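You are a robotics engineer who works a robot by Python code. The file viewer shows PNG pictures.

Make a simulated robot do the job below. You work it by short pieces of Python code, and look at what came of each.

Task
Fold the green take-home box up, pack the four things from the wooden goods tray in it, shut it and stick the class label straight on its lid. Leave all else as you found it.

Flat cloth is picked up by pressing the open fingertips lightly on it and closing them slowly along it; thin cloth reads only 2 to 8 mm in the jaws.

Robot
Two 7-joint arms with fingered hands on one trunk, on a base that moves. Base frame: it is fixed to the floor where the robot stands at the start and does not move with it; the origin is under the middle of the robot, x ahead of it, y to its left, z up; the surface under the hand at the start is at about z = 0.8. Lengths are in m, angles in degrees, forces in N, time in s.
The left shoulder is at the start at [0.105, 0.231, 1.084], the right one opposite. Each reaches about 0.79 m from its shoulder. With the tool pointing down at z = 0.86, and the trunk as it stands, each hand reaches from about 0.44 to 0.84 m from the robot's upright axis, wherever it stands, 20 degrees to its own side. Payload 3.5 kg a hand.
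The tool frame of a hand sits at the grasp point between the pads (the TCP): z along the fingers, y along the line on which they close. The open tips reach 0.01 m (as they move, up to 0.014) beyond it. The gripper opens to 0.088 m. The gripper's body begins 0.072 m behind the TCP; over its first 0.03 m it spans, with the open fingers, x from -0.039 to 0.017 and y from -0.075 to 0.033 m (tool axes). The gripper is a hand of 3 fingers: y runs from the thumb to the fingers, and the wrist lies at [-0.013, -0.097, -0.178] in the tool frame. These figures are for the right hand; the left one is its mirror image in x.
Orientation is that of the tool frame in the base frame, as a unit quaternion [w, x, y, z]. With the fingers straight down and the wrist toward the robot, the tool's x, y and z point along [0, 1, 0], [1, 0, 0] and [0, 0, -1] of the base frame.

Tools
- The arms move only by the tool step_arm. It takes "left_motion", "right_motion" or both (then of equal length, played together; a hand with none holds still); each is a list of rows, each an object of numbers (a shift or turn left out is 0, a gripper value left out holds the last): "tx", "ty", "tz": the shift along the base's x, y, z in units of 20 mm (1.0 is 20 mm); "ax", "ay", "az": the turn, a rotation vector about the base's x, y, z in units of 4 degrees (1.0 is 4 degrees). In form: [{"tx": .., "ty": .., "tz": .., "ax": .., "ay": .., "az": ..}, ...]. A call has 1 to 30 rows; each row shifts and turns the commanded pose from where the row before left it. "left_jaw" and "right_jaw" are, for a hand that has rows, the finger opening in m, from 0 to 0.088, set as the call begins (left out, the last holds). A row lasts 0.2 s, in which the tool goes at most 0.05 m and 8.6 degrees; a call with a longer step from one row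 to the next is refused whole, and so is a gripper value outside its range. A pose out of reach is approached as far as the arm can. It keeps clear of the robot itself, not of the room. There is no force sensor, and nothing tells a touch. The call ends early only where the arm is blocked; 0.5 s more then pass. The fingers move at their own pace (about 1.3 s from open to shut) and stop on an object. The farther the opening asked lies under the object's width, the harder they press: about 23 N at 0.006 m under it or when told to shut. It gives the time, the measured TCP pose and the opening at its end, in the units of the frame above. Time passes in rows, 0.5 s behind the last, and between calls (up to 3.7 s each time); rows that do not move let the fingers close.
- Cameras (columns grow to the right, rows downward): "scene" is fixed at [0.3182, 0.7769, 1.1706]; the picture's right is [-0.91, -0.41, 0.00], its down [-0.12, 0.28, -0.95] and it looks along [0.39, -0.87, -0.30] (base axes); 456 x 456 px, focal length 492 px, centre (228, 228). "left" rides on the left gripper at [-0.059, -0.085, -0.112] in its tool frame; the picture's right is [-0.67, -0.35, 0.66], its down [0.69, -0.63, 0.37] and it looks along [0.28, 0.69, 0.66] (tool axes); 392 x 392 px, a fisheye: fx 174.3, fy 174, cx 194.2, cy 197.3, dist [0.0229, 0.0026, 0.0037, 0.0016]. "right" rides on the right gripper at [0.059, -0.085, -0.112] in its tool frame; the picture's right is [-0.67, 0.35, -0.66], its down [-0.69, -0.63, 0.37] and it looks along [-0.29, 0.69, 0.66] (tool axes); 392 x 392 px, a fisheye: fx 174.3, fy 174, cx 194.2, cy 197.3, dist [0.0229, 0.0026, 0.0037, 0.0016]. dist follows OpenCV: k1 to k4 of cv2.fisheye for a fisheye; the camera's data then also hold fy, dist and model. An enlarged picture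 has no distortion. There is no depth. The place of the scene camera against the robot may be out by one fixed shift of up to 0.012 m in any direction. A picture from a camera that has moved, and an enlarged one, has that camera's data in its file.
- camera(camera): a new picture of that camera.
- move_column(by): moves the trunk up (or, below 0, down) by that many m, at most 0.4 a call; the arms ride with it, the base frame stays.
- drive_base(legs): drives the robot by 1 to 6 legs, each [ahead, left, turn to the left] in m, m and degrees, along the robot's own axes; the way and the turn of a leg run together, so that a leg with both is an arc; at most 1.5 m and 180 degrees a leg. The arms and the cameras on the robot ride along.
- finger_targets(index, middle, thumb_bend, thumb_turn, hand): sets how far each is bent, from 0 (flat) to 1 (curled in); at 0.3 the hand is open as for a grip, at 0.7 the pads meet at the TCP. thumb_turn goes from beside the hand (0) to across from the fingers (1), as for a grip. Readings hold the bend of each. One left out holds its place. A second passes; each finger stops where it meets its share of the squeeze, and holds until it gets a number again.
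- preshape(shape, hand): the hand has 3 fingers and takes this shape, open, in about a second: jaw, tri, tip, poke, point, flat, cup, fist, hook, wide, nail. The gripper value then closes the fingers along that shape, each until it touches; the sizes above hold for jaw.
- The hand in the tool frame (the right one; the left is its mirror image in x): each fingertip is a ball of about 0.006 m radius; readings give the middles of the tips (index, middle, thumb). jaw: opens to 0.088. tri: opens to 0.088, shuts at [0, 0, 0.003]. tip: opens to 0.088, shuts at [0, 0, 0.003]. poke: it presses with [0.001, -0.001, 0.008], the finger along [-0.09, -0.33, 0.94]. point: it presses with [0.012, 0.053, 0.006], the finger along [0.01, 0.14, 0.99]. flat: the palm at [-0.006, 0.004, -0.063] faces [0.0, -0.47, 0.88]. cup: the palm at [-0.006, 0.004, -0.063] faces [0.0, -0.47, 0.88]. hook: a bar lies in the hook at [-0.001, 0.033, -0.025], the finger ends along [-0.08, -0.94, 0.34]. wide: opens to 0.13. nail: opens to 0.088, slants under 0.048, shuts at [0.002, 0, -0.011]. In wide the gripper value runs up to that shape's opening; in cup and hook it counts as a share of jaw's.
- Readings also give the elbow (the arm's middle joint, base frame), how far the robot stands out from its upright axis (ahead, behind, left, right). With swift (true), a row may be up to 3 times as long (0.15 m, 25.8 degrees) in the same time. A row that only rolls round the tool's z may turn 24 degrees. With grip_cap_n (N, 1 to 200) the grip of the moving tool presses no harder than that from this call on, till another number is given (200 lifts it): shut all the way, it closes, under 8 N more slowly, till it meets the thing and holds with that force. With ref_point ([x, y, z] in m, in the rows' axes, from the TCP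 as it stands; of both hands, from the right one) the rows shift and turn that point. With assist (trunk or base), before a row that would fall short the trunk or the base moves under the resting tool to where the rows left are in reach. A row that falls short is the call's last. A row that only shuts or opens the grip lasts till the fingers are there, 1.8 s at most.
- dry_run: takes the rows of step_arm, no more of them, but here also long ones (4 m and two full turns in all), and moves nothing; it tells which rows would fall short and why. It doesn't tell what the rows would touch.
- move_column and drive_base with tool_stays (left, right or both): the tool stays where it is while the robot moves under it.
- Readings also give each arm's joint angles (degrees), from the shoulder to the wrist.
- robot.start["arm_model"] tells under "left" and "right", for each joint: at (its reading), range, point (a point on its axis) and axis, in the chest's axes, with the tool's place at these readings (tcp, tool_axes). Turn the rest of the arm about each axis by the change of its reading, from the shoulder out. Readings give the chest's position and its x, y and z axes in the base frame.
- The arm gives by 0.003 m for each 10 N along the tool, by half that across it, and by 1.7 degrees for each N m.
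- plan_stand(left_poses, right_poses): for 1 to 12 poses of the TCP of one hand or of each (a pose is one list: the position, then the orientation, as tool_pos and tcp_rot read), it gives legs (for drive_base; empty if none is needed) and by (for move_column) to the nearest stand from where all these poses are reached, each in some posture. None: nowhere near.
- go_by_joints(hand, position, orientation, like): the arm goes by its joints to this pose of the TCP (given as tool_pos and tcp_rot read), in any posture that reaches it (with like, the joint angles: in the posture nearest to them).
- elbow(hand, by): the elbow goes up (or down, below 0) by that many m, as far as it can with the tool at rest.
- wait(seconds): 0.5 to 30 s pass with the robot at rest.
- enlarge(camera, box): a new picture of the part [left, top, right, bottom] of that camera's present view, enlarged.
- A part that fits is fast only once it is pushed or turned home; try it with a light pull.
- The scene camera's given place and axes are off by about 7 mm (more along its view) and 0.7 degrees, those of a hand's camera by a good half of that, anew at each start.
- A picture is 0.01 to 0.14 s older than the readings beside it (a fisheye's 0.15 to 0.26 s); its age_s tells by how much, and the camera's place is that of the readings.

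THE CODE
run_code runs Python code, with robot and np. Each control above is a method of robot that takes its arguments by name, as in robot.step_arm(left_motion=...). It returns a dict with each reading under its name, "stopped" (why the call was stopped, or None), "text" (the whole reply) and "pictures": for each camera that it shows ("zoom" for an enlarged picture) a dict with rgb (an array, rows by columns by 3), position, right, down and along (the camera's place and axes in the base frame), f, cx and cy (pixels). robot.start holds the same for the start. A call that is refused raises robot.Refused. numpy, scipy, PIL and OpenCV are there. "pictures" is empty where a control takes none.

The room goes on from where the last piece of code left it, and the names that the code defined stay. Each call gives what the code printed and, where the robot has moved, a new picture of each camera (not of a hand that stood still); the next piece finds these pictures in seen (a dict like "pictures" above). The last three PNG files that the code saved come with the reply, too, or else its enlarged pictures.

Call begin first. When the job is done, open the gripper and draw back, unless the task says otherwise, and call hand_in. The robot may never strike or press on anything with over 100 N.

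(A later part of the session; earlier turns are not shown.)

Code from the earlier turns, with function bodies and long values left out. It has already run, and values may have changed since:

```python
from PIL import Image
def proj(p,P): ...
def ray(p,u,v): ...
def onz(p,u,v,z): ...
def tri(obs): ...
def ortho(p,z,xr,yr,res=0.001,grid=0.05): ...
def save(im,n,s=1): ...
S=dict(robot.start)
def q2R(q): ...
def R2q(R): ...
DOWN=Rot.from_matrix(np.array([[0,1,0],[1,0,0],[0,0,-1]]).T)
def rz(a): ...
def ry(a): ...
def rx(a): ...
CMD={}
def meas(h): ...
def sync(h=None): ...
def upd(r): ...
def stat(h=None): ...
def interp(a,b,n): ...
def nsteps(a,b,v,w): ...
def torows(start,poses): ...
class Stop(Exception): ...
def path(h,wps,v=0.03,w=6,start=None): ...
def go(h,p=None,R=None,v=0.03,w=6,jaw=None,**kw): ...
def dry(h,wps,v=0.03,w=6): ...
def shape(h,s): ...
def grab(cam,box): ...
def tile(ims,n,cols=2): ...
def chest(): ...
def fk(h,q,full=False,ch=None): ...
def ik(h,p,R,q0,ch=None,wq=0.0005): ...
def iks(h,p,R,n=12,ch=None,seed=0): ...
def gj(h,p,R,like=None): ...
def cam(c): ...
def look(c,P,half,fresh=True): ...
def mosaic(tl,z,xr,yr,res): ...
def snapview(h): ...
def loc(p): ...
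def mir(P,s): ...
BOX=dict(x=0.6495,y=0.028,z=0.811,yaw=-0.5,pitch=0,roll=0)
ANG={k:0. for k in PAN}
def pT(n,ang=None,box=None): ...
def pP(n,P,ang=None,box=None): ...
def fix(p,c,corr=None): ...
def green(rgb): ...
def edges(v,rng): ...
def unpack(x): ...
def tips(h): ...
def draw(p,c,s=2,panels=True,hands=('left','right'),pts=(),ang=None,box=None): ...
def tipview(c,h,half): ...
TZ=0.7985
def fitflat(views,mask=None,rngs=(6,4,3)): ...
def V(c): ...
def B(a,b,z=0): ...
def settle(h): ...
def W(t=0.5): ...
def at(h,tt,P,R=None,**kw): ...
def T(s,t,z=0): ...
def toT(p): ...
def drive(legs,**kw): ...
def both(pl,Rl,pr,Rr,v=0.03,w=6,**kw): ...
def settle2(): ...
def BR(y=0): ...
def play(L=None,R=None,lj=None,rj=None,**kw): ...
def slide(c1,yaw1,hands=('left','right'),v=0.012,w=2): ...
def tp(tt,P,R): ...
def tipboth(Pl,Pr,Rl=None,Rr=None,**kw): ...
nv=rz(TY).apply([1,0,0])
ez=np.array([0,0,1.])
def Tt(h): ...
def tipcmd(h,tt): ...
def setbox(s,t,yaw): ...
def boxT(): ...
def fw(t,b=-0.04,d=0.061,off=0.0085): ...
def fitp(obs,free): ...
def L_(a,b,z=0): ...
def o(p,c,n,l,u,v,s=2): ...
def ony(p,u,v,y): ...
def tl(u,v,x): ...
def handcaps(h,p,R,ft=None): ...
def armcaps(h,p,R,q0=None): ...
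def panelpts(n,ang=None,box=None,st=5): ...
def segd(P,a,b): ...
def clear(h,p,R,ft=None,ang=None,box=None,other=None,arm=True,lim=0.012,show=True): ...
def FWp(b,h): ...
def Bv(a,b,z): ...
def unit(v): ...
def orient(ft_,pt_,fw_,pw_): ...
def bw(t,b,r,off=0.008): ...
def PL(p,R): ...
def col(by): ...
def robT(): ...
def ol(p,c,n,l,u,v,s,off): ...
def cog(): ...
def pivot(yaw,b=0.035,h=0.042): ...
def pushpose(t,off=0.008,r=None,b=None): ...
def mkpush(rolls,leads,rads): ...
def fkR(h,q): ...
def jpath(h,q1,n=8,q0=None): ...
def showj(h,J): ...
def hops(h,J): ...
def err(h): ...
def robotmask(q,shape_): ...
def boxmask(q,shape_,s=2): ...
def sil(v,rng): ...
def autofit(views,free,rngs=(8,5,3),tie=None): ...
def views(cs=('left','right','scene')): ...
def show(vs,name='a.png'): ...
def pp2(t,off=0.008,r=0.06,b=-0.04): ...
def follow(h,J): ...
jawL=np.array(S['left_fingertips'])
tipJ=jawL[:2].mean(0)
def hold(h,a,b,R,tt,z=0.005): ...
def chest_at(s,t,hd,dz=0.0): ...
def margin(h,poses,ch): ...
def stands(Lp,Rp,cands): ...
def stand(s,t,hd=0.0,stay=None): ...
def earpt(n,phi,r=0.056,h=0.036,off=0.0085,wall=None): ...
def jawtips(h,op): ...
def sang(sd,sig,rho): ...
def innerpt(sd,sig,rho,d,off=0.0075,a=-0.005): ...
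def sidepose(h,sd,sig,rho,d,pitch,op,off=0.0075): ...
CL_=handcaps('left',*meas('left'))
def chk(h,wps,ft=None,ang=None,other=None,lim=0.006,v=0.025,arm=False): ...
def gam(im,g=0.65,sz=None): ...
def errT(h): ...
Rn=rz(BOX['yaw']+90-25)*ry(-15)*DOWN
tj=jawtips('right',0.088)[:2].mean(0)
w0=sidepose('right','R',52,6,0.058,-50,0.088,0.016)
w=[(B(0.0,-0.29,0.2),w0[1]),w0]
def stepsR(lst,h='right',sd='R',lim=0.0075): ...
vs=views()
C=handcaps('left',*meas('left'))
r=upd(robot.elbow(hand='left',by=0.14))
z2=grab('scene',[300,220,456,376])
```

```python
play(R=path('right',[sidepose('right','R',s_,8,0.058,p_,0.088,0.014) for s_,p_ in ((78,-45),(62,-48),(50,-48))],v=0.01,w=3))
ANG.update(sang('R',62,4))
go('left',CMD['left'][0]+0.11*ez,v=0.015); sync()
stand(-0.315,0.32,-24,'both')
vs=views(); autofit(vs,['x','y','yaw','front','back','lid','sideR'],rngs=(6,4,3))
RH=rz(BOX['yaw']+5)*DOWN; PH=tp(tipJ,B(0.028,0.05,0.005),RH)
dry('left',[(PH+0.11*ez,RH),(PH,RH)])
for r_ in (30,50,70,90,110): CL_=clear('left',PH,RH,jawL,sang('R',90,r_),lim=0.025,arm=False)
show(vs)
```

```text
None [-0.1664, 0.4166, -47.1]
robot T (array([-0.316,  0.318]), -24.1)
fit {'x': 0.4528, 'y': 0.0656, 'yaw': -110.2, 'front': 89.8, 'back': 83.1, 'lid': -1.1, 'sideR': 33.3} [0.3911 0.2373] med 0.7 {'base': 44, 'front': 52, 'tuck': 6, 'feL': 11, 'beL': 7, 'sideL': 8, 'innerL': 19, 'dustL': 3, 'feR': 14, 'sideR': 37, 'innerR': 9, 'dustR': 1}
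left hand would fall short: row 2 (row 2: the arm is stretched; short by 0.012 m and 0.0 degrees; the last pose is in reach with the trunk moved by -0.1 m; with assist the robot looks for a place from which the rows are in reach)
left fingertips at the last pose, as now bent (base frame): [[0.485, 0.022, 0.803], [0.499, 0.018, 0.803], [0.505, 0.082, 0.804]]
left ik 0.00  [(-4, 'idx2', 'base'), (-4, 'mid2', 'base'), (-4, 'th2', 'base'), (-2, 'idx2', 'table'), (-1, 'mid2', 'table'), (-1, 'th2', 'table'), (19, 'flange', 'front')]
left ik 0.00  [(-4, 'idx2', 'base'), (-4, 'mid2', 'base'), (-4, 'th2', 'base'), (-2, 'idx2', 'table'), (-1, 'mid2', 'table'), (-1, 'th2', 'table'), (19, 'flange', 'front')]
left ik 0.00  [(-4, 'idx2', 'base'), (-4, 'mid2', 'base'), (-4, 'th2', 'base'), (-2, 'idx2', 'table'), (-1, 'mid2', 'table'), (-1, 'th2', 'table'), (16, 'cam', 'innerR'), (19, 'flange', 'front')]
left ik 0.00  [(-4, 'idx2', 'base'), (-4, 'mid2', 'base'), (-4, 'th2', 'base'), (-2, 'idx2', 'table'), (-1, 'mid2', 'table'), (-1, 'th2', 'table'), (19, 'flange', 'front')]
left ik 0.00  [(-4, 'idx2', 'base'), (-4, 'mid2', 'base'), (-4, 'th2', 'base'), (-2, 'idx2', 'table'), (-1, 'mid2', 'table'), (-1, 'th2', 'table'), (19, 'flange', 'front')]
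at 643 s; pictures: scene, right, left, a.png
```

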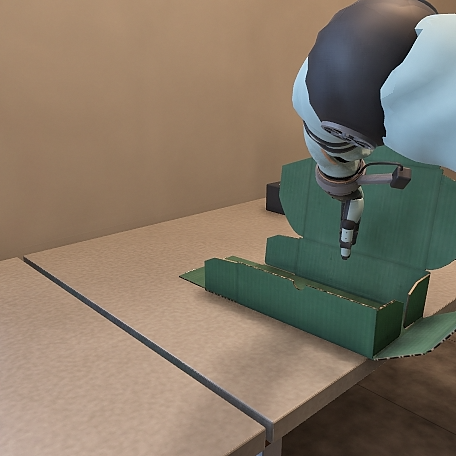

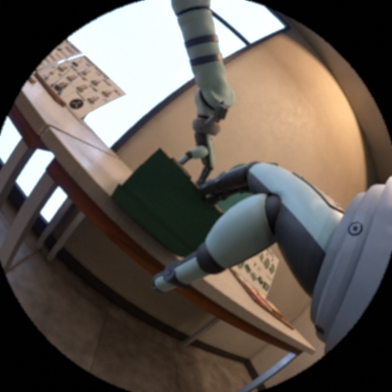

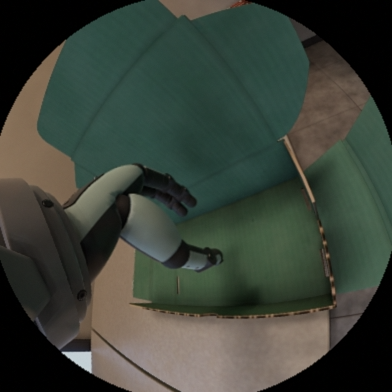

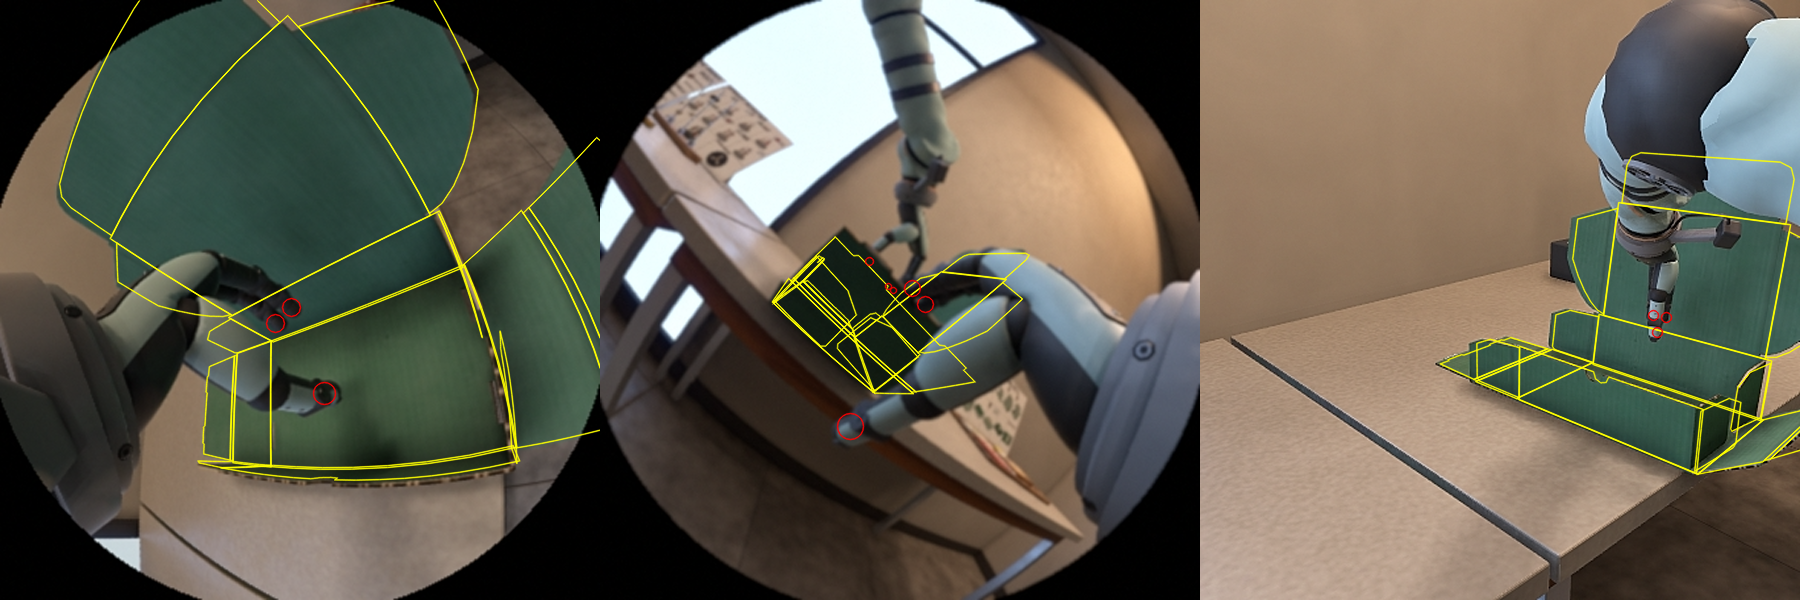

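```python
go('right',CMD['right'][0]-0.012*nv-0.008*ez,v=0.006)
stand(-0.275,0.31,-24,'both')
ANG.update(sang('R',33,20)); vs=views(); autofit(vs,['x','y','yaw','front','back','lid','sideR','innerR'],rngs=(6,4,3))
RH=rz(BOX['yaw']+3)*DOWN
hold('left',0.028,0.052,RH,tipJ,z=0.004); CL_=handcaps('left',*meas('left'))
dry('right',[sidepose('right','R',*k) for k in [(40,20,0.055,-52,0.088),(90,30,0.055,-40,0.088),(90,90,0.05,-26,0.088),(90,180,0.045,0,0.01)]])
stepsR([(s_,r_,0.055,p_,0.088) for s_,r_,p_ in [(40,20,-52),(58,24,-50),(75,27,-46),(88,30,-42),(90,42,-38),(90,55,-34),(90,70,-30),(90,88,-26)]])
ANG.update(sang('R',90,85)); vs=views(); show(vs)
```

```text
None [-0.1339, 0.3963, -46.8]
robot T (array([-0.278,  0.312]), -23.8)
fit {'x': 0.4601, 'y': 0.0629, 'yaw': -110.3, 'front': 90.2, 'back': 86.9, 'lid': -6.6, 'sideR': 28.9, 'innerR': 15.3} [0.3989 0.2377] med 0.84 {'base': 50, 'front': 58, 'back': 17, 'lid': 4, 'tuck': 12, 'feL': 14, 'beL': 13, 'sideL': 9, 'innerL': 13, 'dustL': 17, 'feR': 13, 'beR': 15, 'sideR': 48, 'spineR': 1, 'innerR': 16, 'dustR': 11}
hold left [-1.8 -1.5  7. ] [0.0111 0.0115 0.0113]
every row is in reach
right fingertips at the last pose, as now bent (base frame): [[0.401, 0.097, 0.829], [0.396, 0.084, 0.828], [0.305, 0.127, 0.83]]
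(40, 20, 0.055) [ 1.5 -1.1 -2.3] [[50.0, 2.0], [49.0, 3.0], [-50.0, 0.0]] [-0.7 -1.9  6.9]
(58, 24, 0.055) [ 0.2 -0.5  0.1] [[50.0, 2.0], [49.0, 3.0], [-50.0, 0.0]] [-0.8 -2.1  6.8]
(75, 27, 0.055) [ 0.7 -1.2 -1.1] [[50.0, 2.0], [49.0, 3.0], [-50.0, 0.0]] [-0.8 -2.   7. ]
(88, 30, 0.055) [1.7 0.  0.4] [[50.0, 2.0], [49.0, 3.0], [-50.0, 0.0]] [-0.8 -2.3  6.8]
(90, 42, 0.055) [2.7 1.1 0.4] [[50.0, 2.0], [49.0, 3.0], [-50.0, 0.0]] [-0.3 -2.2  8.1]
(90, 55, 0.055) [0.7 0.4 0.4] [[50.0, 2.0], [50.0, 4.0], [-50.0, 0.0]] [-0.3 -2.4  8.2]
(90, 70, 0.055) [0.7 1.1 0.9] [[50.0, 2.0], [50.0, 2.0], [-50.0, 0.0]] [-0.3 -2.4  8. ]
(90, 88, 0.055) [ 0.2 -0.5  0.5] [[50.0, 2.0], [50.0, 2.0], [-50.0, 0.0]] [-0.4 -2.5  7.9]
at 674 s; pictures: scene, right, left, a.png
```

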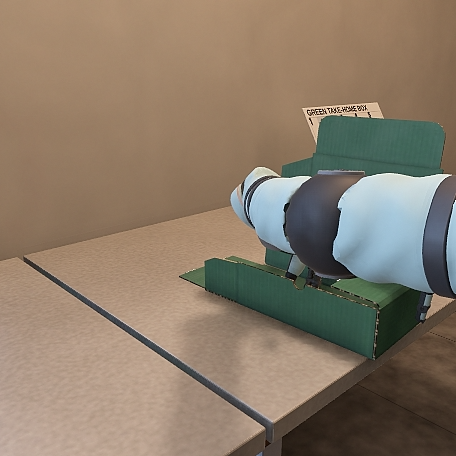

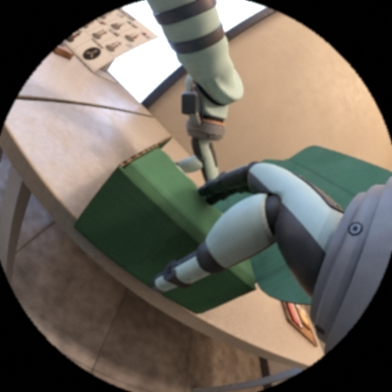

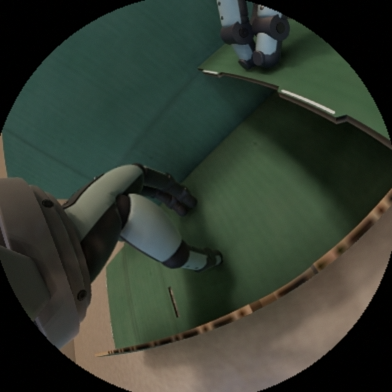

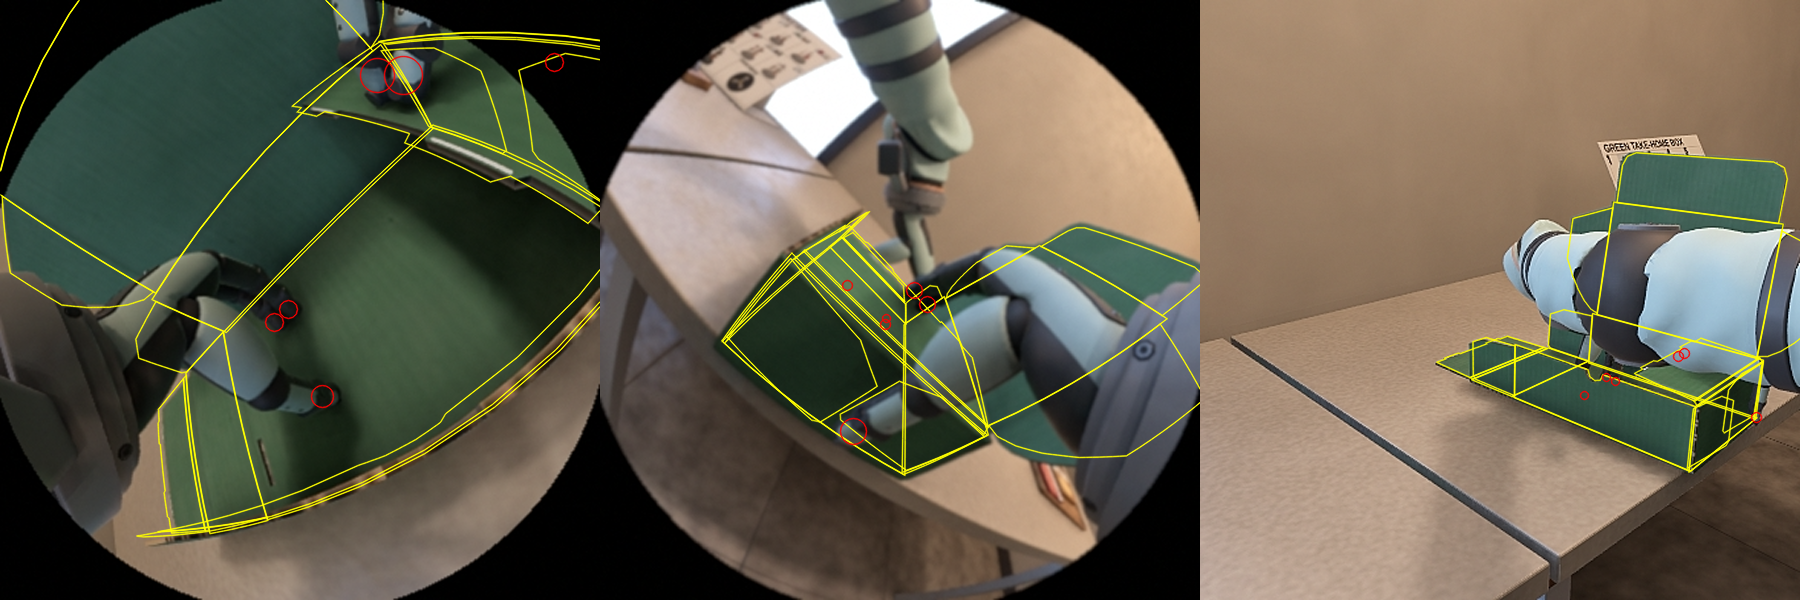

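```python
autofit(vs,['x','y','yaw','front','back','lid'],rngs=(6,4,3))
def rollpose(h,sd,rho,d,zt,pre=0.0):
    sg=1 if sd=='L' else -1
    F=innerpt(sd,90,rho,d); Tm=B(-0.005,sg*(0.1291-pre),zt); v=F-Tm; u=Bv(0,-sg,0)
    pitch=-np.degrees(np.arctan2(v[2],v@u)); op=np.hypot(v[2],v@u)-0.012
    R=rz(BOX['yaw']-90*sg)*ry(pitch)*DOWN
    return tp(jawtips(h,op)[:2].mean(0),F,R),R,max(op,0.0)
def jstep(h,p,R,op,n=2):
    P=interp(CMD[h],(p,R),max(n,nsteps(CMD[h],(p,R),0.006,3)))
    return play(L=P,lj=op) if h=='left' else play(R=P,rj=op)
for op in (0.079,0.070,0.062):
    jstep('right',*sidepose('right','R',90,90,0.052,-26,op),op)
def rollsteps(h,sd,lst,lim=0.007):
    for k in lst:
        p,R,op=rollpose(h,sd,*k); jstep(h,p,R,op); e=errT(h); print(k,'op %.4f'%op,S[h+'_opening'],e,np.round(np.array(S[h+'_fingertips'])[:,1:]*1000).tolist())
        if np.linalg.norm(e)>lim*1000: print('load'); break
rollsteps('right','R',[(100,0.051,0.053),(115,0.05,0.051),(128,0.049,0.047),(140,0.048,0.043),(150,0.047,0.040),(160,0.047,0.036)])
ANG.update(sang('R',90,158)); vs=views(); show(vs)
```

```text
fit {'x': 0.459, 'y': 0.0642, 'yaw': -110.4, 'front': 89.8, 'back': 84.0, 'lid': -1.8} [0.3974 0.2384] med 0.5 {'base': 39, 'front': 37, 'back': 5, 'tuck': 44, 'feL': 14, 'sideL': 8, 'innerL': 15, 'feR': 17, 'beR': 7, 'sideR': 32, 'innerR': 5, 'dustR': 1}
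(100, 0.051, 0.053) op 0.0563 0.0578 [ 0.1 -0.3  0.3] [[32.0, 4.0], [32.0, 4.0], [-37.0, 3.0]]
(115, 0.05, 0.051) op 0.0506 0.0486 [ 0.1 -1.2  2. ] [[28.0, 4.0], [28.0, 2.0], [-34.0, 3.0]]
(128, 0.049, 0.047) op 0.0448 0.0426 [0.4 0.2 1.3] [[24.0, 3.0], [26.0, 3.0], [-30.0, 3.0]]
(140, 0.048, 0.043) op 0.0382 0.0363 [ 0.2 -1.8  2. ] [[21.0, 3.0], [21.0, 3.0], [-27.0, 3.0]]
(150, 0.047, 0.04) op 0.0317 0.0251 [-1.6  0.1  1.3] [[13.0, 2.0], [12.0, 1.0], [-19.0, 2.0]]
(160, 0.047, 0.036) op 0.0250 0.0224 [-0.1  0.1  1.8] [[13.0, 3.0], [13.0, 2.0], [-18.0, 2.0]]
at 683 s; pictures: scene, right, a.png
```

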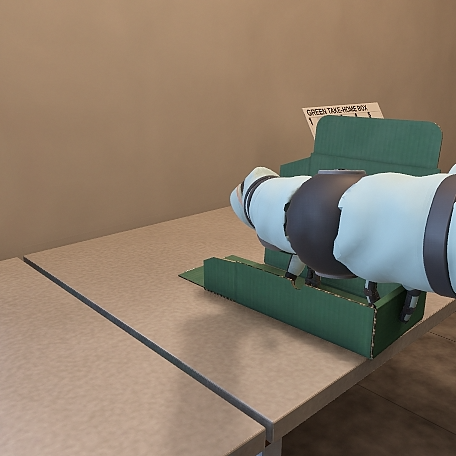

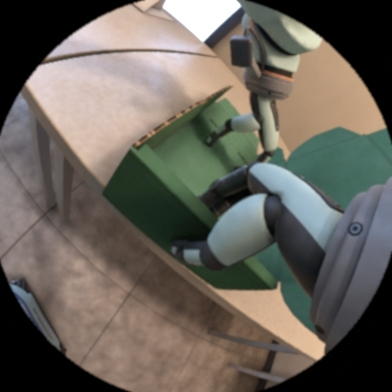

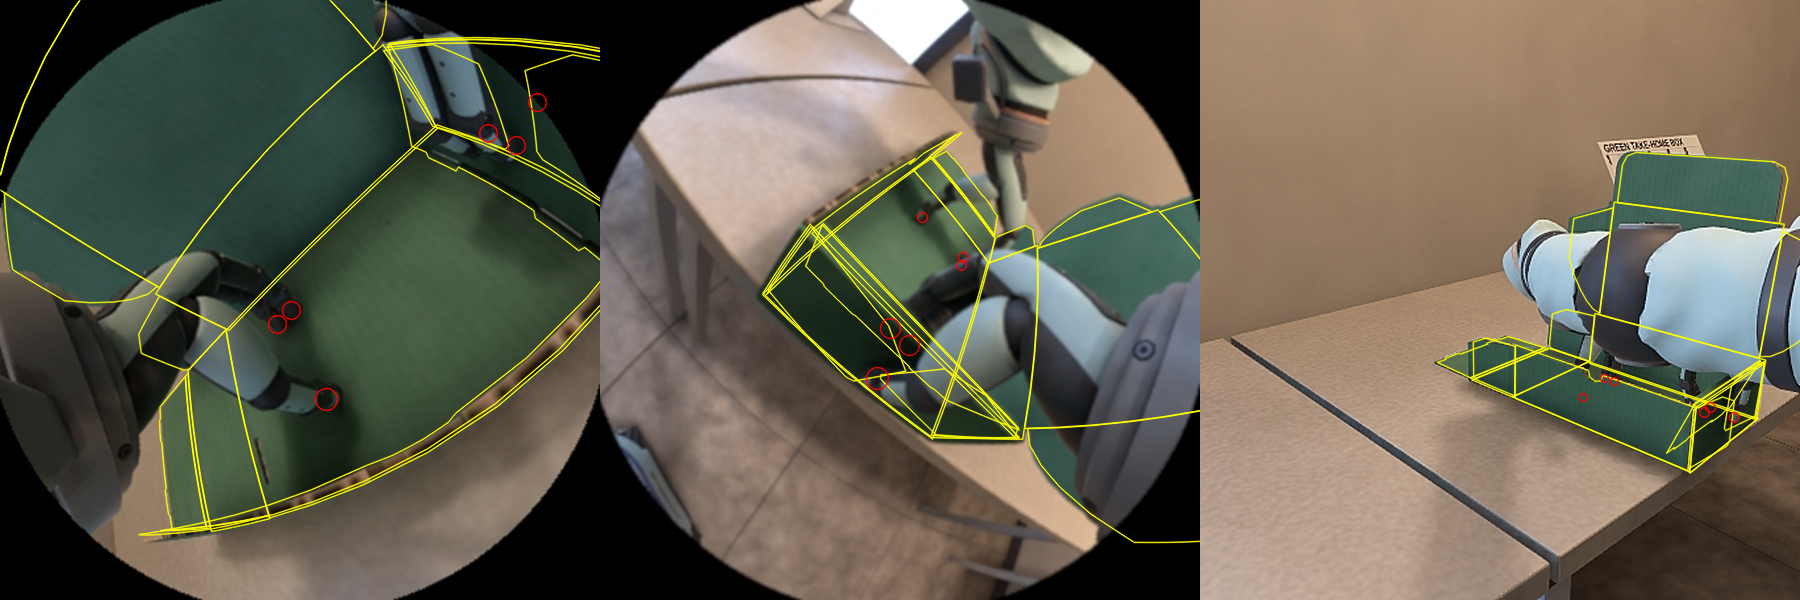

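```python
rollsteps('right','R',[(169,0.048,0.032)])
ia=gam(look('left',B(0,-0.11,0.01),55)['rgb'],0.55,600)
p,R,op=rollpose('right','R',180,0.048,0.028)
jstep('right',p,R,0.012); print(S['right_opening'],errT('right'))
ib=gam(look('left',B(0,-0.11,0.01),55)['rgb'],0.55,600)
jstep('right',p,R,0.0,4); print(S['right_opening'],errT('right'),S['right_fingertips'])
ic=gam(look('left',B(0,-0.11,0.01),55)['rgb'],0.55,600)
tile([ia,ib,ic],'a.png',3)
```

```text
(169, 0.048, 0.032) op 0.0185 0.0166 [-0.5 -0.4  1. ] [[8.0, 1.0], [8.0, 1.0], [-14.0, 2.0]]
0.0113 [0.6 0.8 1.2]
0.0077 [ 1.7 -0.9 -0.1] [[0.0099, 0.0039, 0.0005], [-0.0088, 0.0049, 0.0012], [0.001, -0.011, 0.0016]]
at 687 s; pictures: scene, right, a.png
```

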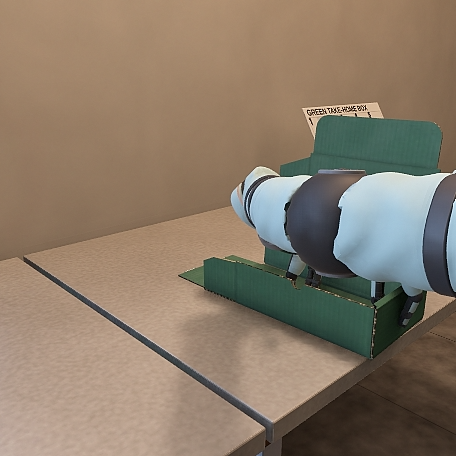

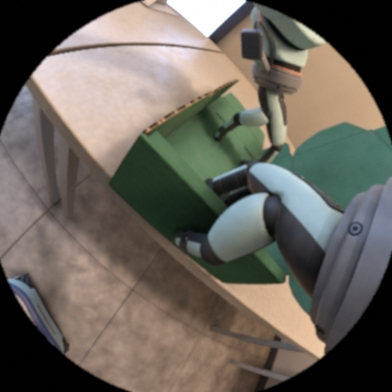

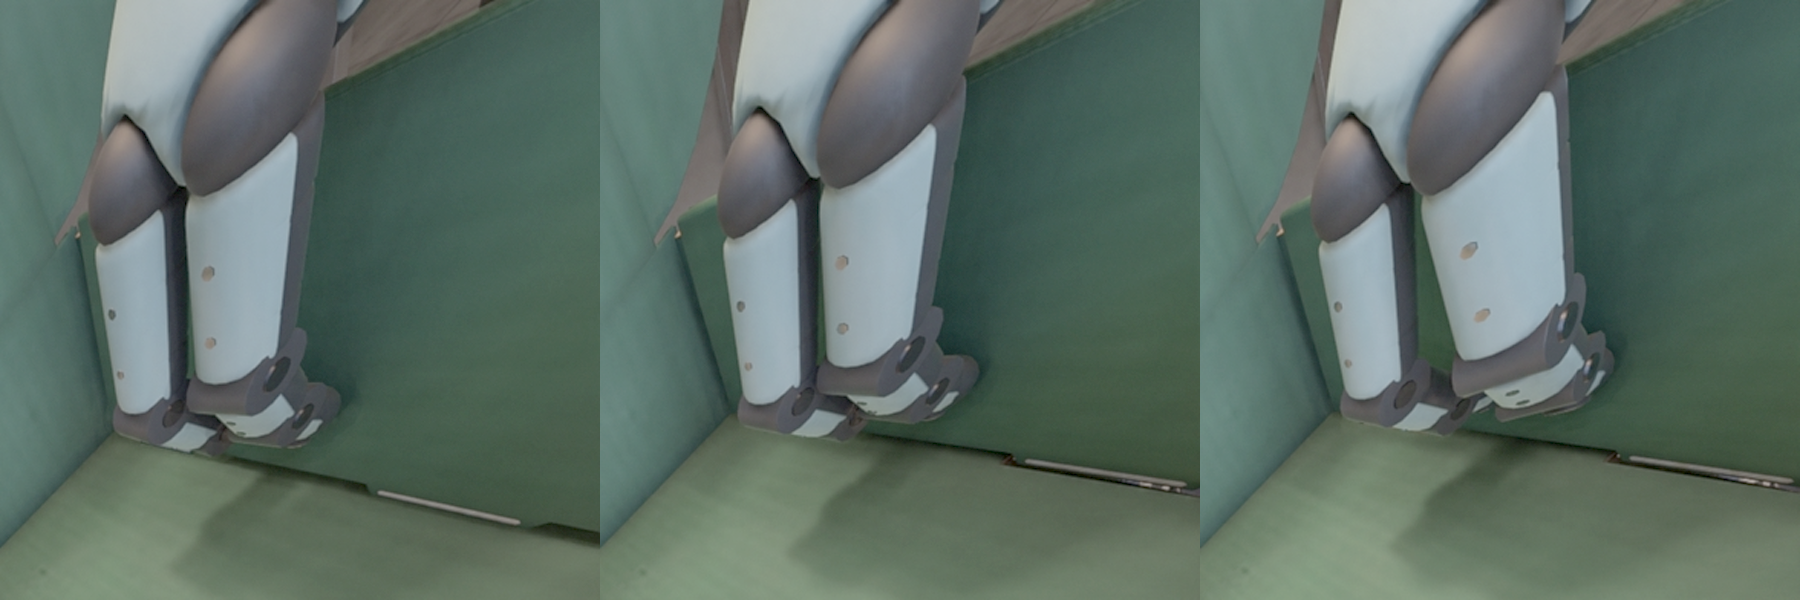

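```python
def tabview(c,sd,a=-0.042,half=26,sz=600): return gam(look(c,B(a,0.115*(1 if sd=='L' else -1),0.004),half)['rgb'],0.55,sz)
ia=tabview('left','R')
go('right',CMD['right'][0]-0.004*ez,v=0.002); print(errT('right'),S['right_opening'])
ib=tabview('left','R')
go('right',CMD['right'][0]-0.004*ez,v=0.002); print(errT('right'),S['right_opening'])
ic=tabview('left','R')
tile([ia,ib,ic],'a.png',3)
```

```text
[2.8 0.3 4.4] 0.0076
[1.3 1.6 7.9] 0.0076
at 688 s; pictures: scene, left, a.png
```

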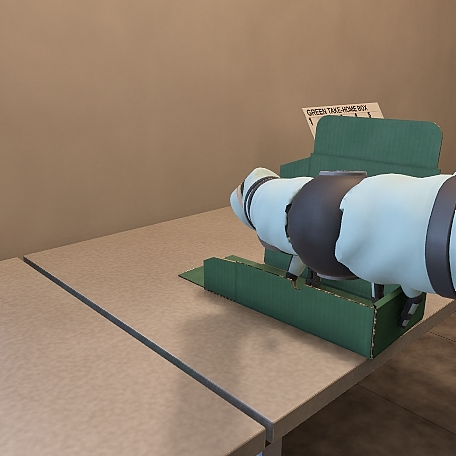

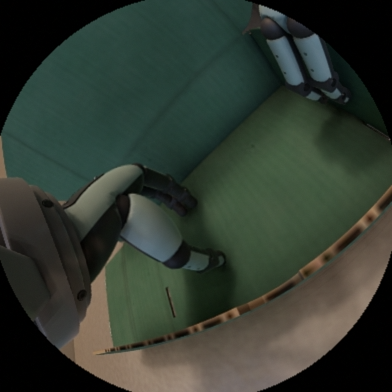

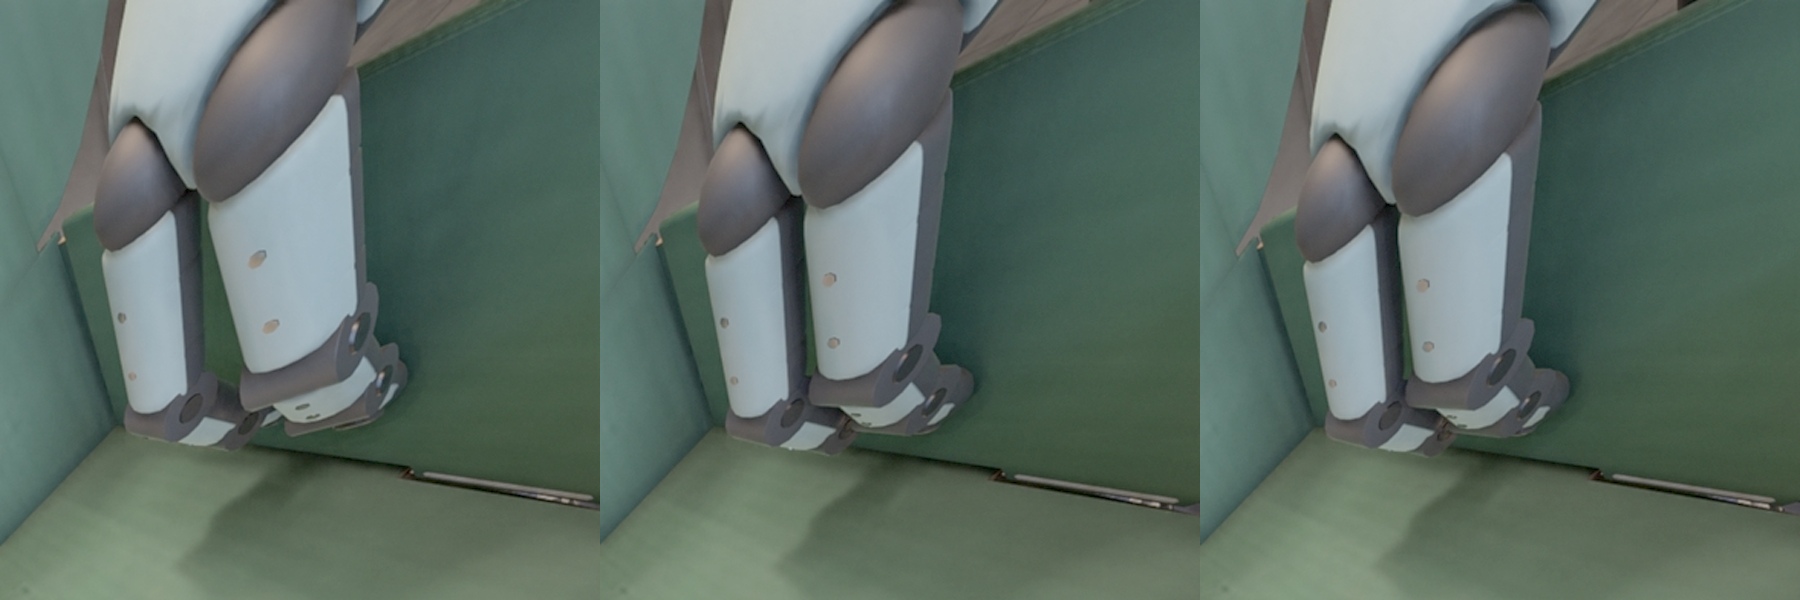

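```python
go('right',CMD['right'][0]+0.008*ez,v=0.004)
for op in (0.012,0.02,0.035): play(R=[CMD['right']]*2,rj=op)
ia=tabview('left','R')
go('right',CMD['right'][0]+0.075*ez,v=0.015); sync('right')
ib=tabview('left','R')
ANG.update(sang('R',90,180))
Rv=rz(BOX['yaw']+90+10)*ry(25)*DOWN
vs=views(); show(vs,'b.png'); tile([ia,ib],'a.png')
```

```text
at 695 s; pictures: scene, right, left, b.png, a.png
```

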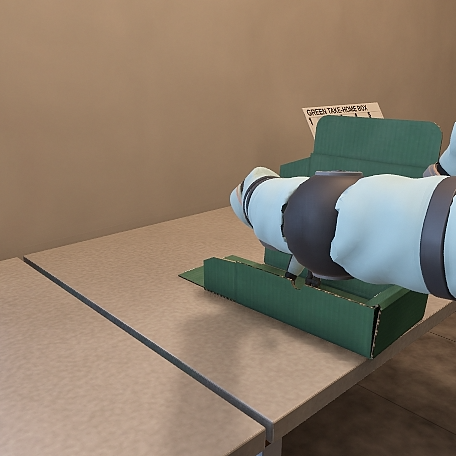

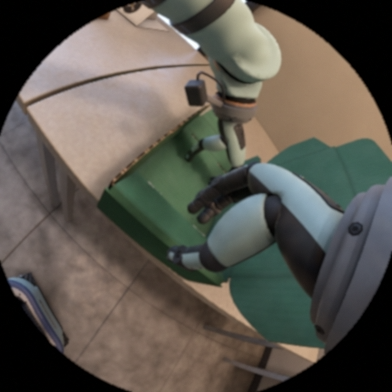

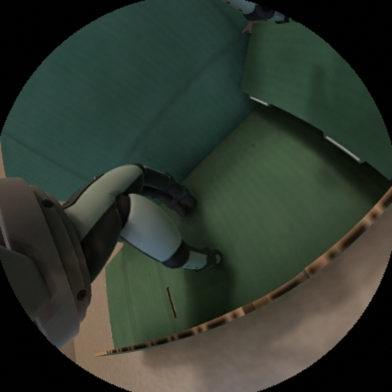

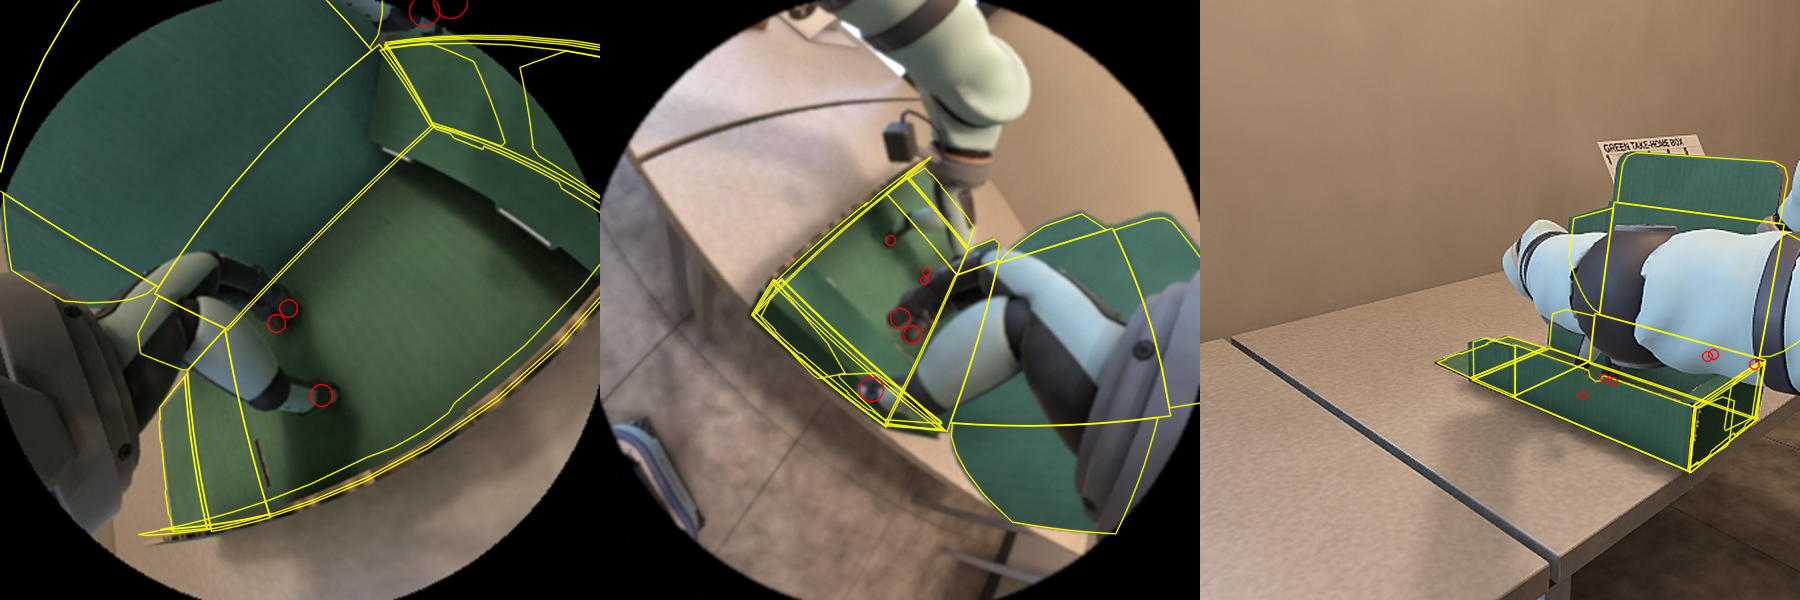

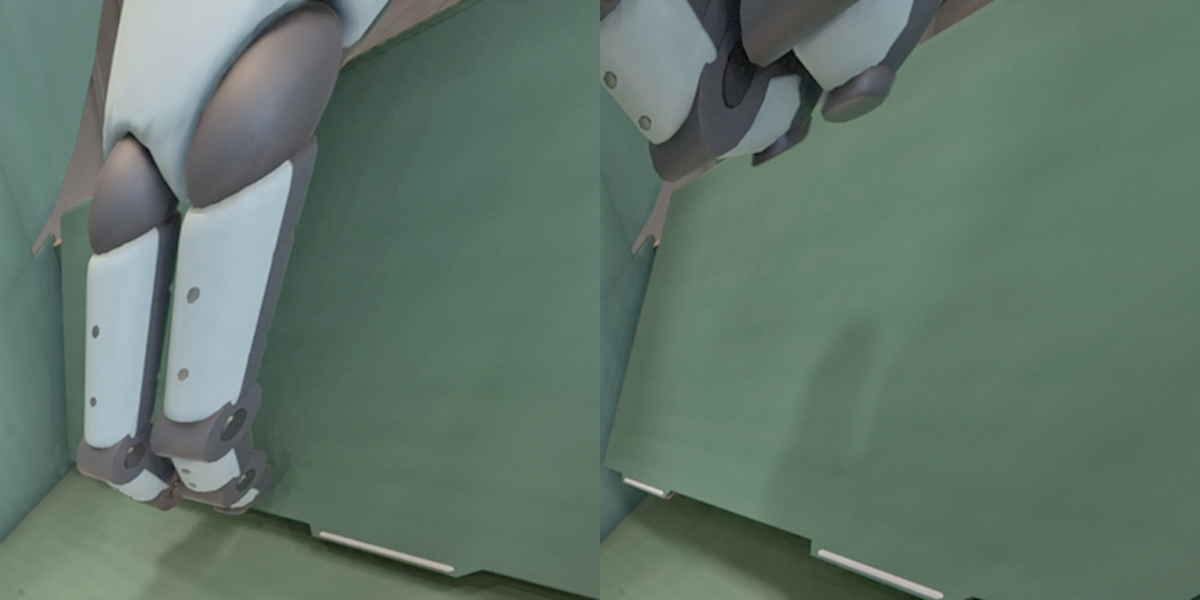

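```python
import inspect
print(BOX); print(ANG)
stat()
```

```text
{'x': 0.4590124891436634, 'y': 0.06419686391089752, 'z': 0.8015, 'yaw': -110.4341898434968, 'pitch': 0, 'roll': 0}
{'base': 0.0, 'front': 89.76745464395859, 'back': 83.95393229210981, 'lid': -1.8280247711458824, 'tuck': 0.0, 'feL': 0, 'beL': 0, 'sideL': 0.0, 'spineL': 0.0, 'innerL': 0.0, 'dustL': 0.0, 'feR': 83.73175576526704, 'beR': 92.71547927372384, 'sideR': 90, 'spineR': 90.0, 'innerR': 90.0, 'dustR': 0.0}
left pos [0.5061 0.0453 0.8128] err mm [-0.3 -2.4  7.3] rot err [-0.4 -0.2 -0.1] open 0.0485 jaw q [86.3, 49.4, -74.3, 48.1, 139.3, -64.8, -38.5]
right pos [0.3513 0.1099 0.9017] err mm [0. 0. 0.] rot err [0. 0. 0.] open 0.0343 jaw q [119.0, 16.9, -91.1, 75.1, 98.3, -69.8, 83.6]
at 695 s; pictures: none, as the robot has not moved
```

```python
ps=[cam(c) for c in ('scene','left','right')]
for c,p in zip(('scene','left','right'),ps):
    Image.fromarray(p['rgb']).resize((p['rgb'].shape[1]*2,)*2,Image.LANCZOS).save(c+'.png')
```

```text
at 695 s; pictures: scene.png, left.png, right.png
```

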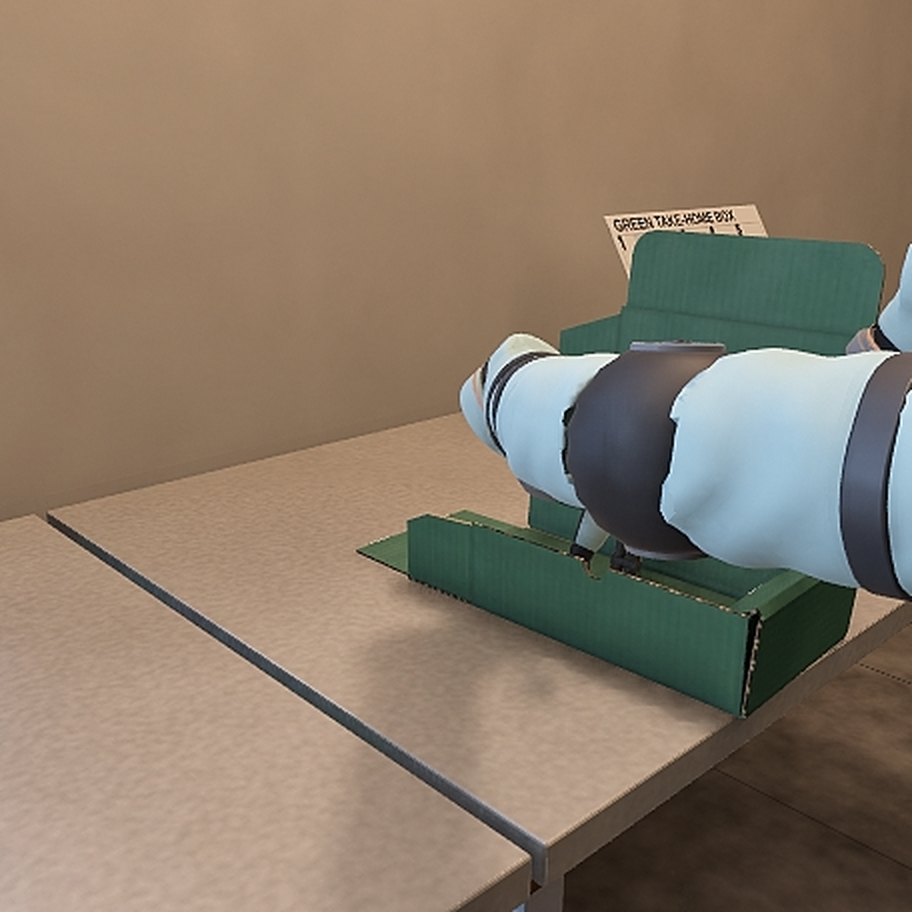

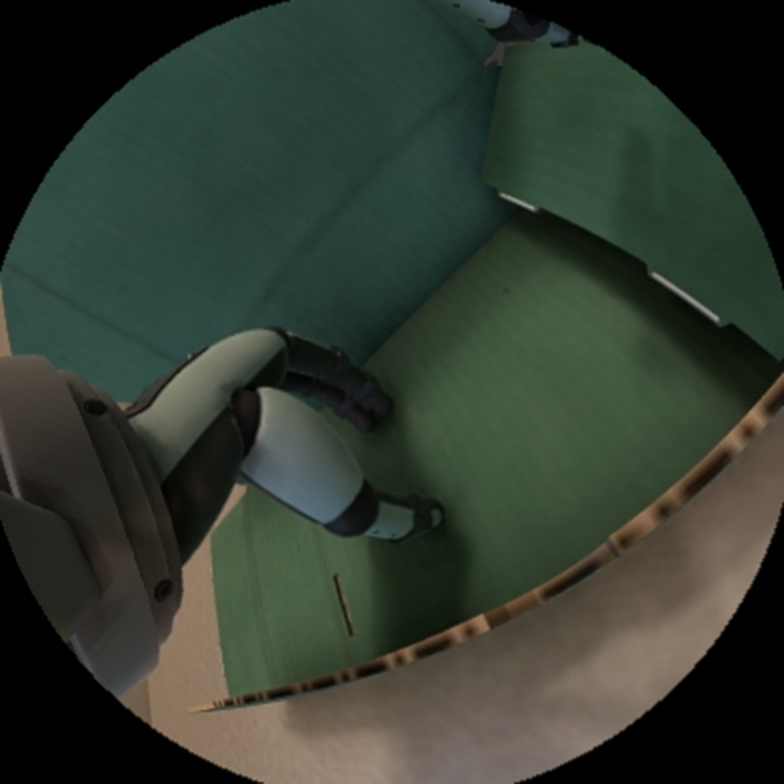

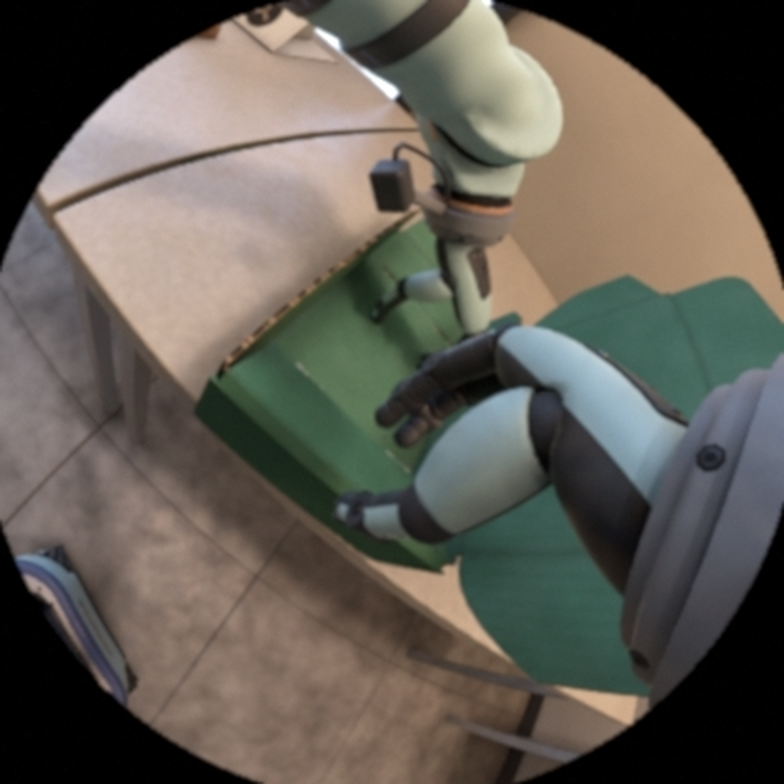

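```python
z1=grab('left',[310,115,376,181]); z2=grab('left',[140,270,206,336]); z3=grab('left',[228,70,294,136])
for i,z in enumerate((z1,z2,z3)):
    im=z['rgb'].astype(float)/255
    Image.fromarray((np.clip(im**0.6,0,1)*255).astype(np.uint8)).resize((784,784),Image.LANCZOS).save(f'z{i}.png')
```

```text
at 695 s; pictures: z0.png, z1.png, z2.png
```

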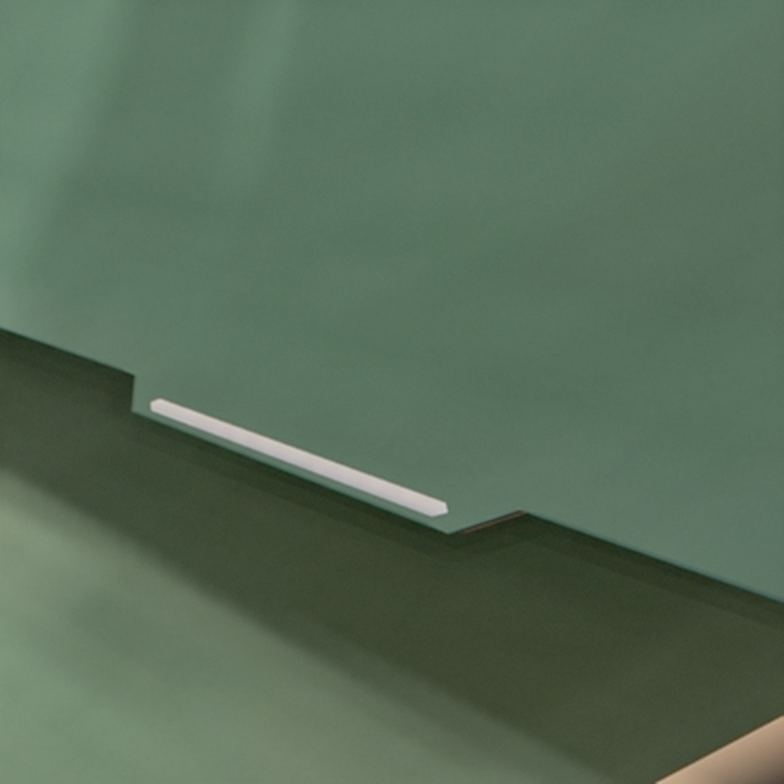

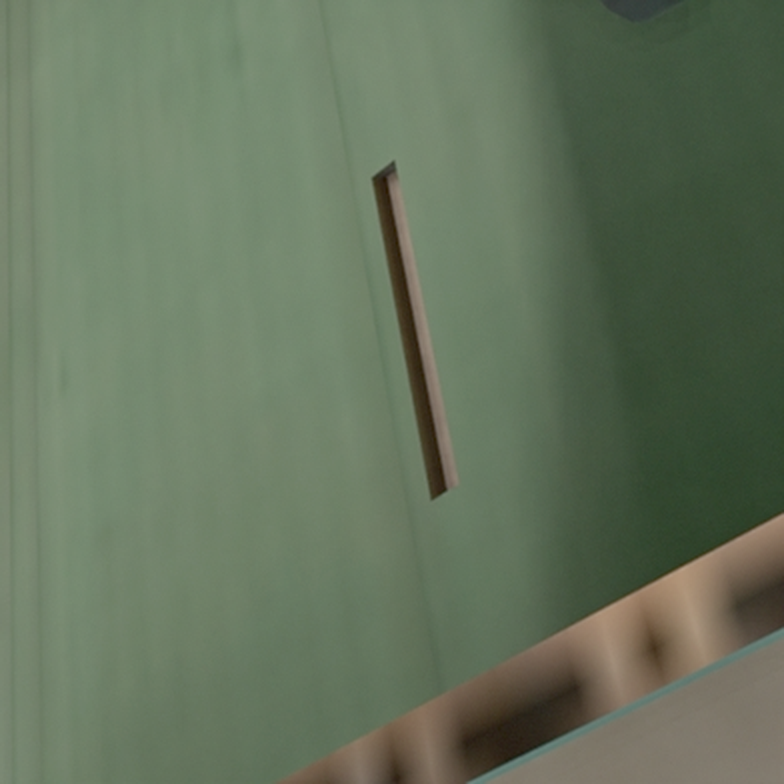

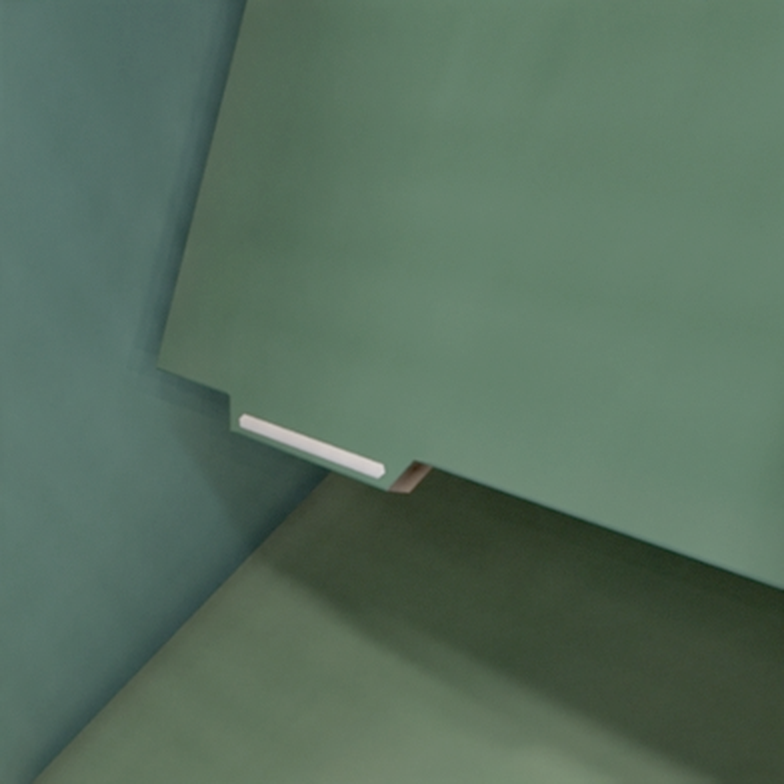

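```python
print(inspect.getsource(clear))
ANG.update(sideR=87,spineR=60,innerR=70)
for k in [(120,.05,.05),(128,.049,.047),(140,.048,.043),(180,.048,.028)]:
    p,R,op=rollpose('right','R',*k); print(k,np.round(boxT(p),4),op)
p,R,op=rollpose('right','R',122,.05,.05)
op2=op+0.012
print(np.round(boxT(CMD['right'][0]),4),(CMD['right'][1]*R.inv()).as_rotvec(degrees=True))
chk('right',[(p+np.array([0,0,0.045]),R),(p,R)],ft=jawtips('right',op2),other=handcaps('left',*CMD['left']))
```

```text
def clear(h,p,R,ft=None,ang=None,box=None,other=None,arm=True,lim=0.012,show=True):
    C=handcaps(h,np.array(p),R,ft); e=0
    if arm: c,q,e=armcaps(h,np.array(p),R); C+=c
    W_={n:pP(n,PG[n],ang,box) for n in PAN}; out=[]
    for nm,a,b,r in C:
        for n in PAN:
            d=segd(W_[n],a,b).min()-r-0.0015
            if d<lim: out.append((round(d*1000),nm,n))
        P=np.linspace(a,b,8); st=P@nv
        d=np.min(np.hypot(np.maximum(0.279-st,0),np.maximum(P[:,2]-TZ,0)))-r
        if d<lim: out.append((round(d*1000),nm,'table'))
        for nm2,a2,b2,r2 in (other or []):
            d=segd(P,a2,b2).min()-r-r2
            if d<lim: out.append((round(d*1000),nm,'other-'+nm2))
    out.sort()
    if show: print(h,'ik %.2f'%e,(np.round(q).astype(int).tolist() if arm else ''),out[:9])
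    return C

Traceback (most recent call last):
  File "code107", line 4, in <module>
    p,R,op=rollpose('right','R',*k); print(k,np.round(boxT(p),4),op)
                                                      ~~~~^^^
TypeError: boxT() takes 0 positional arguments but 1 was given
at 695 s; pictures: none, as the robot has not moved
```

```python
def toB(p): return rz(-BOX['yaw']).apply(np.array(p)-np.array([BOX['x'],BOX['y'],TZ]))
for k in [(120,.05,.05),(128,.049,.047),(140,.048,.043),(180,.048,.028)]:
    p,R,op=rollpose('right','R',*k); print(k,np.round(toB(p),4),op)
p,R,op=rollpose('right','R',122,.05,.05)
op2=op+0.012
print(np.round(toB(CMD['right'][0]),4),(CMD['right'][1]*R.inv()).as_rotvec(degrees=True))
chk('right',[(p+np.array([0,0,0.045]),R),(p,R)],ft=jawtips('right',op2),other=handcaps('left',*CMD['left']))
```

```text
(120, 0.05, 0.05) [-0.007  -0.0995  0.0574] 0.0487674940673167
(128, 0.049, 0.047) [-0.007  -0.1012  0.0529] 0.04479274544931677
(140, 0.048, 0.043) [-0.007  -0.1041  0.0467] 0.03815229301563419
(180, 0.048, 0.028) [-0.007  -0.1181  0.0301] 0.009489871959599973
[-0.0052 -0.1169  0.1032] [ 4.15305815 11.15285431  0.04219937]
[0.298 0.241 0.079] right ik 0.00  [(1, 'th2', 'sideR'), (1, 'th2', 'spineR')]
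[0.298 0.241 0.057] right ik 0.00  [(-1, 'th2', 'feR'), (2, 'th2', 'sideR'), (5, 'th2', 'spineR')]
at 695 s; pictures: none, as the robot has not moved
```

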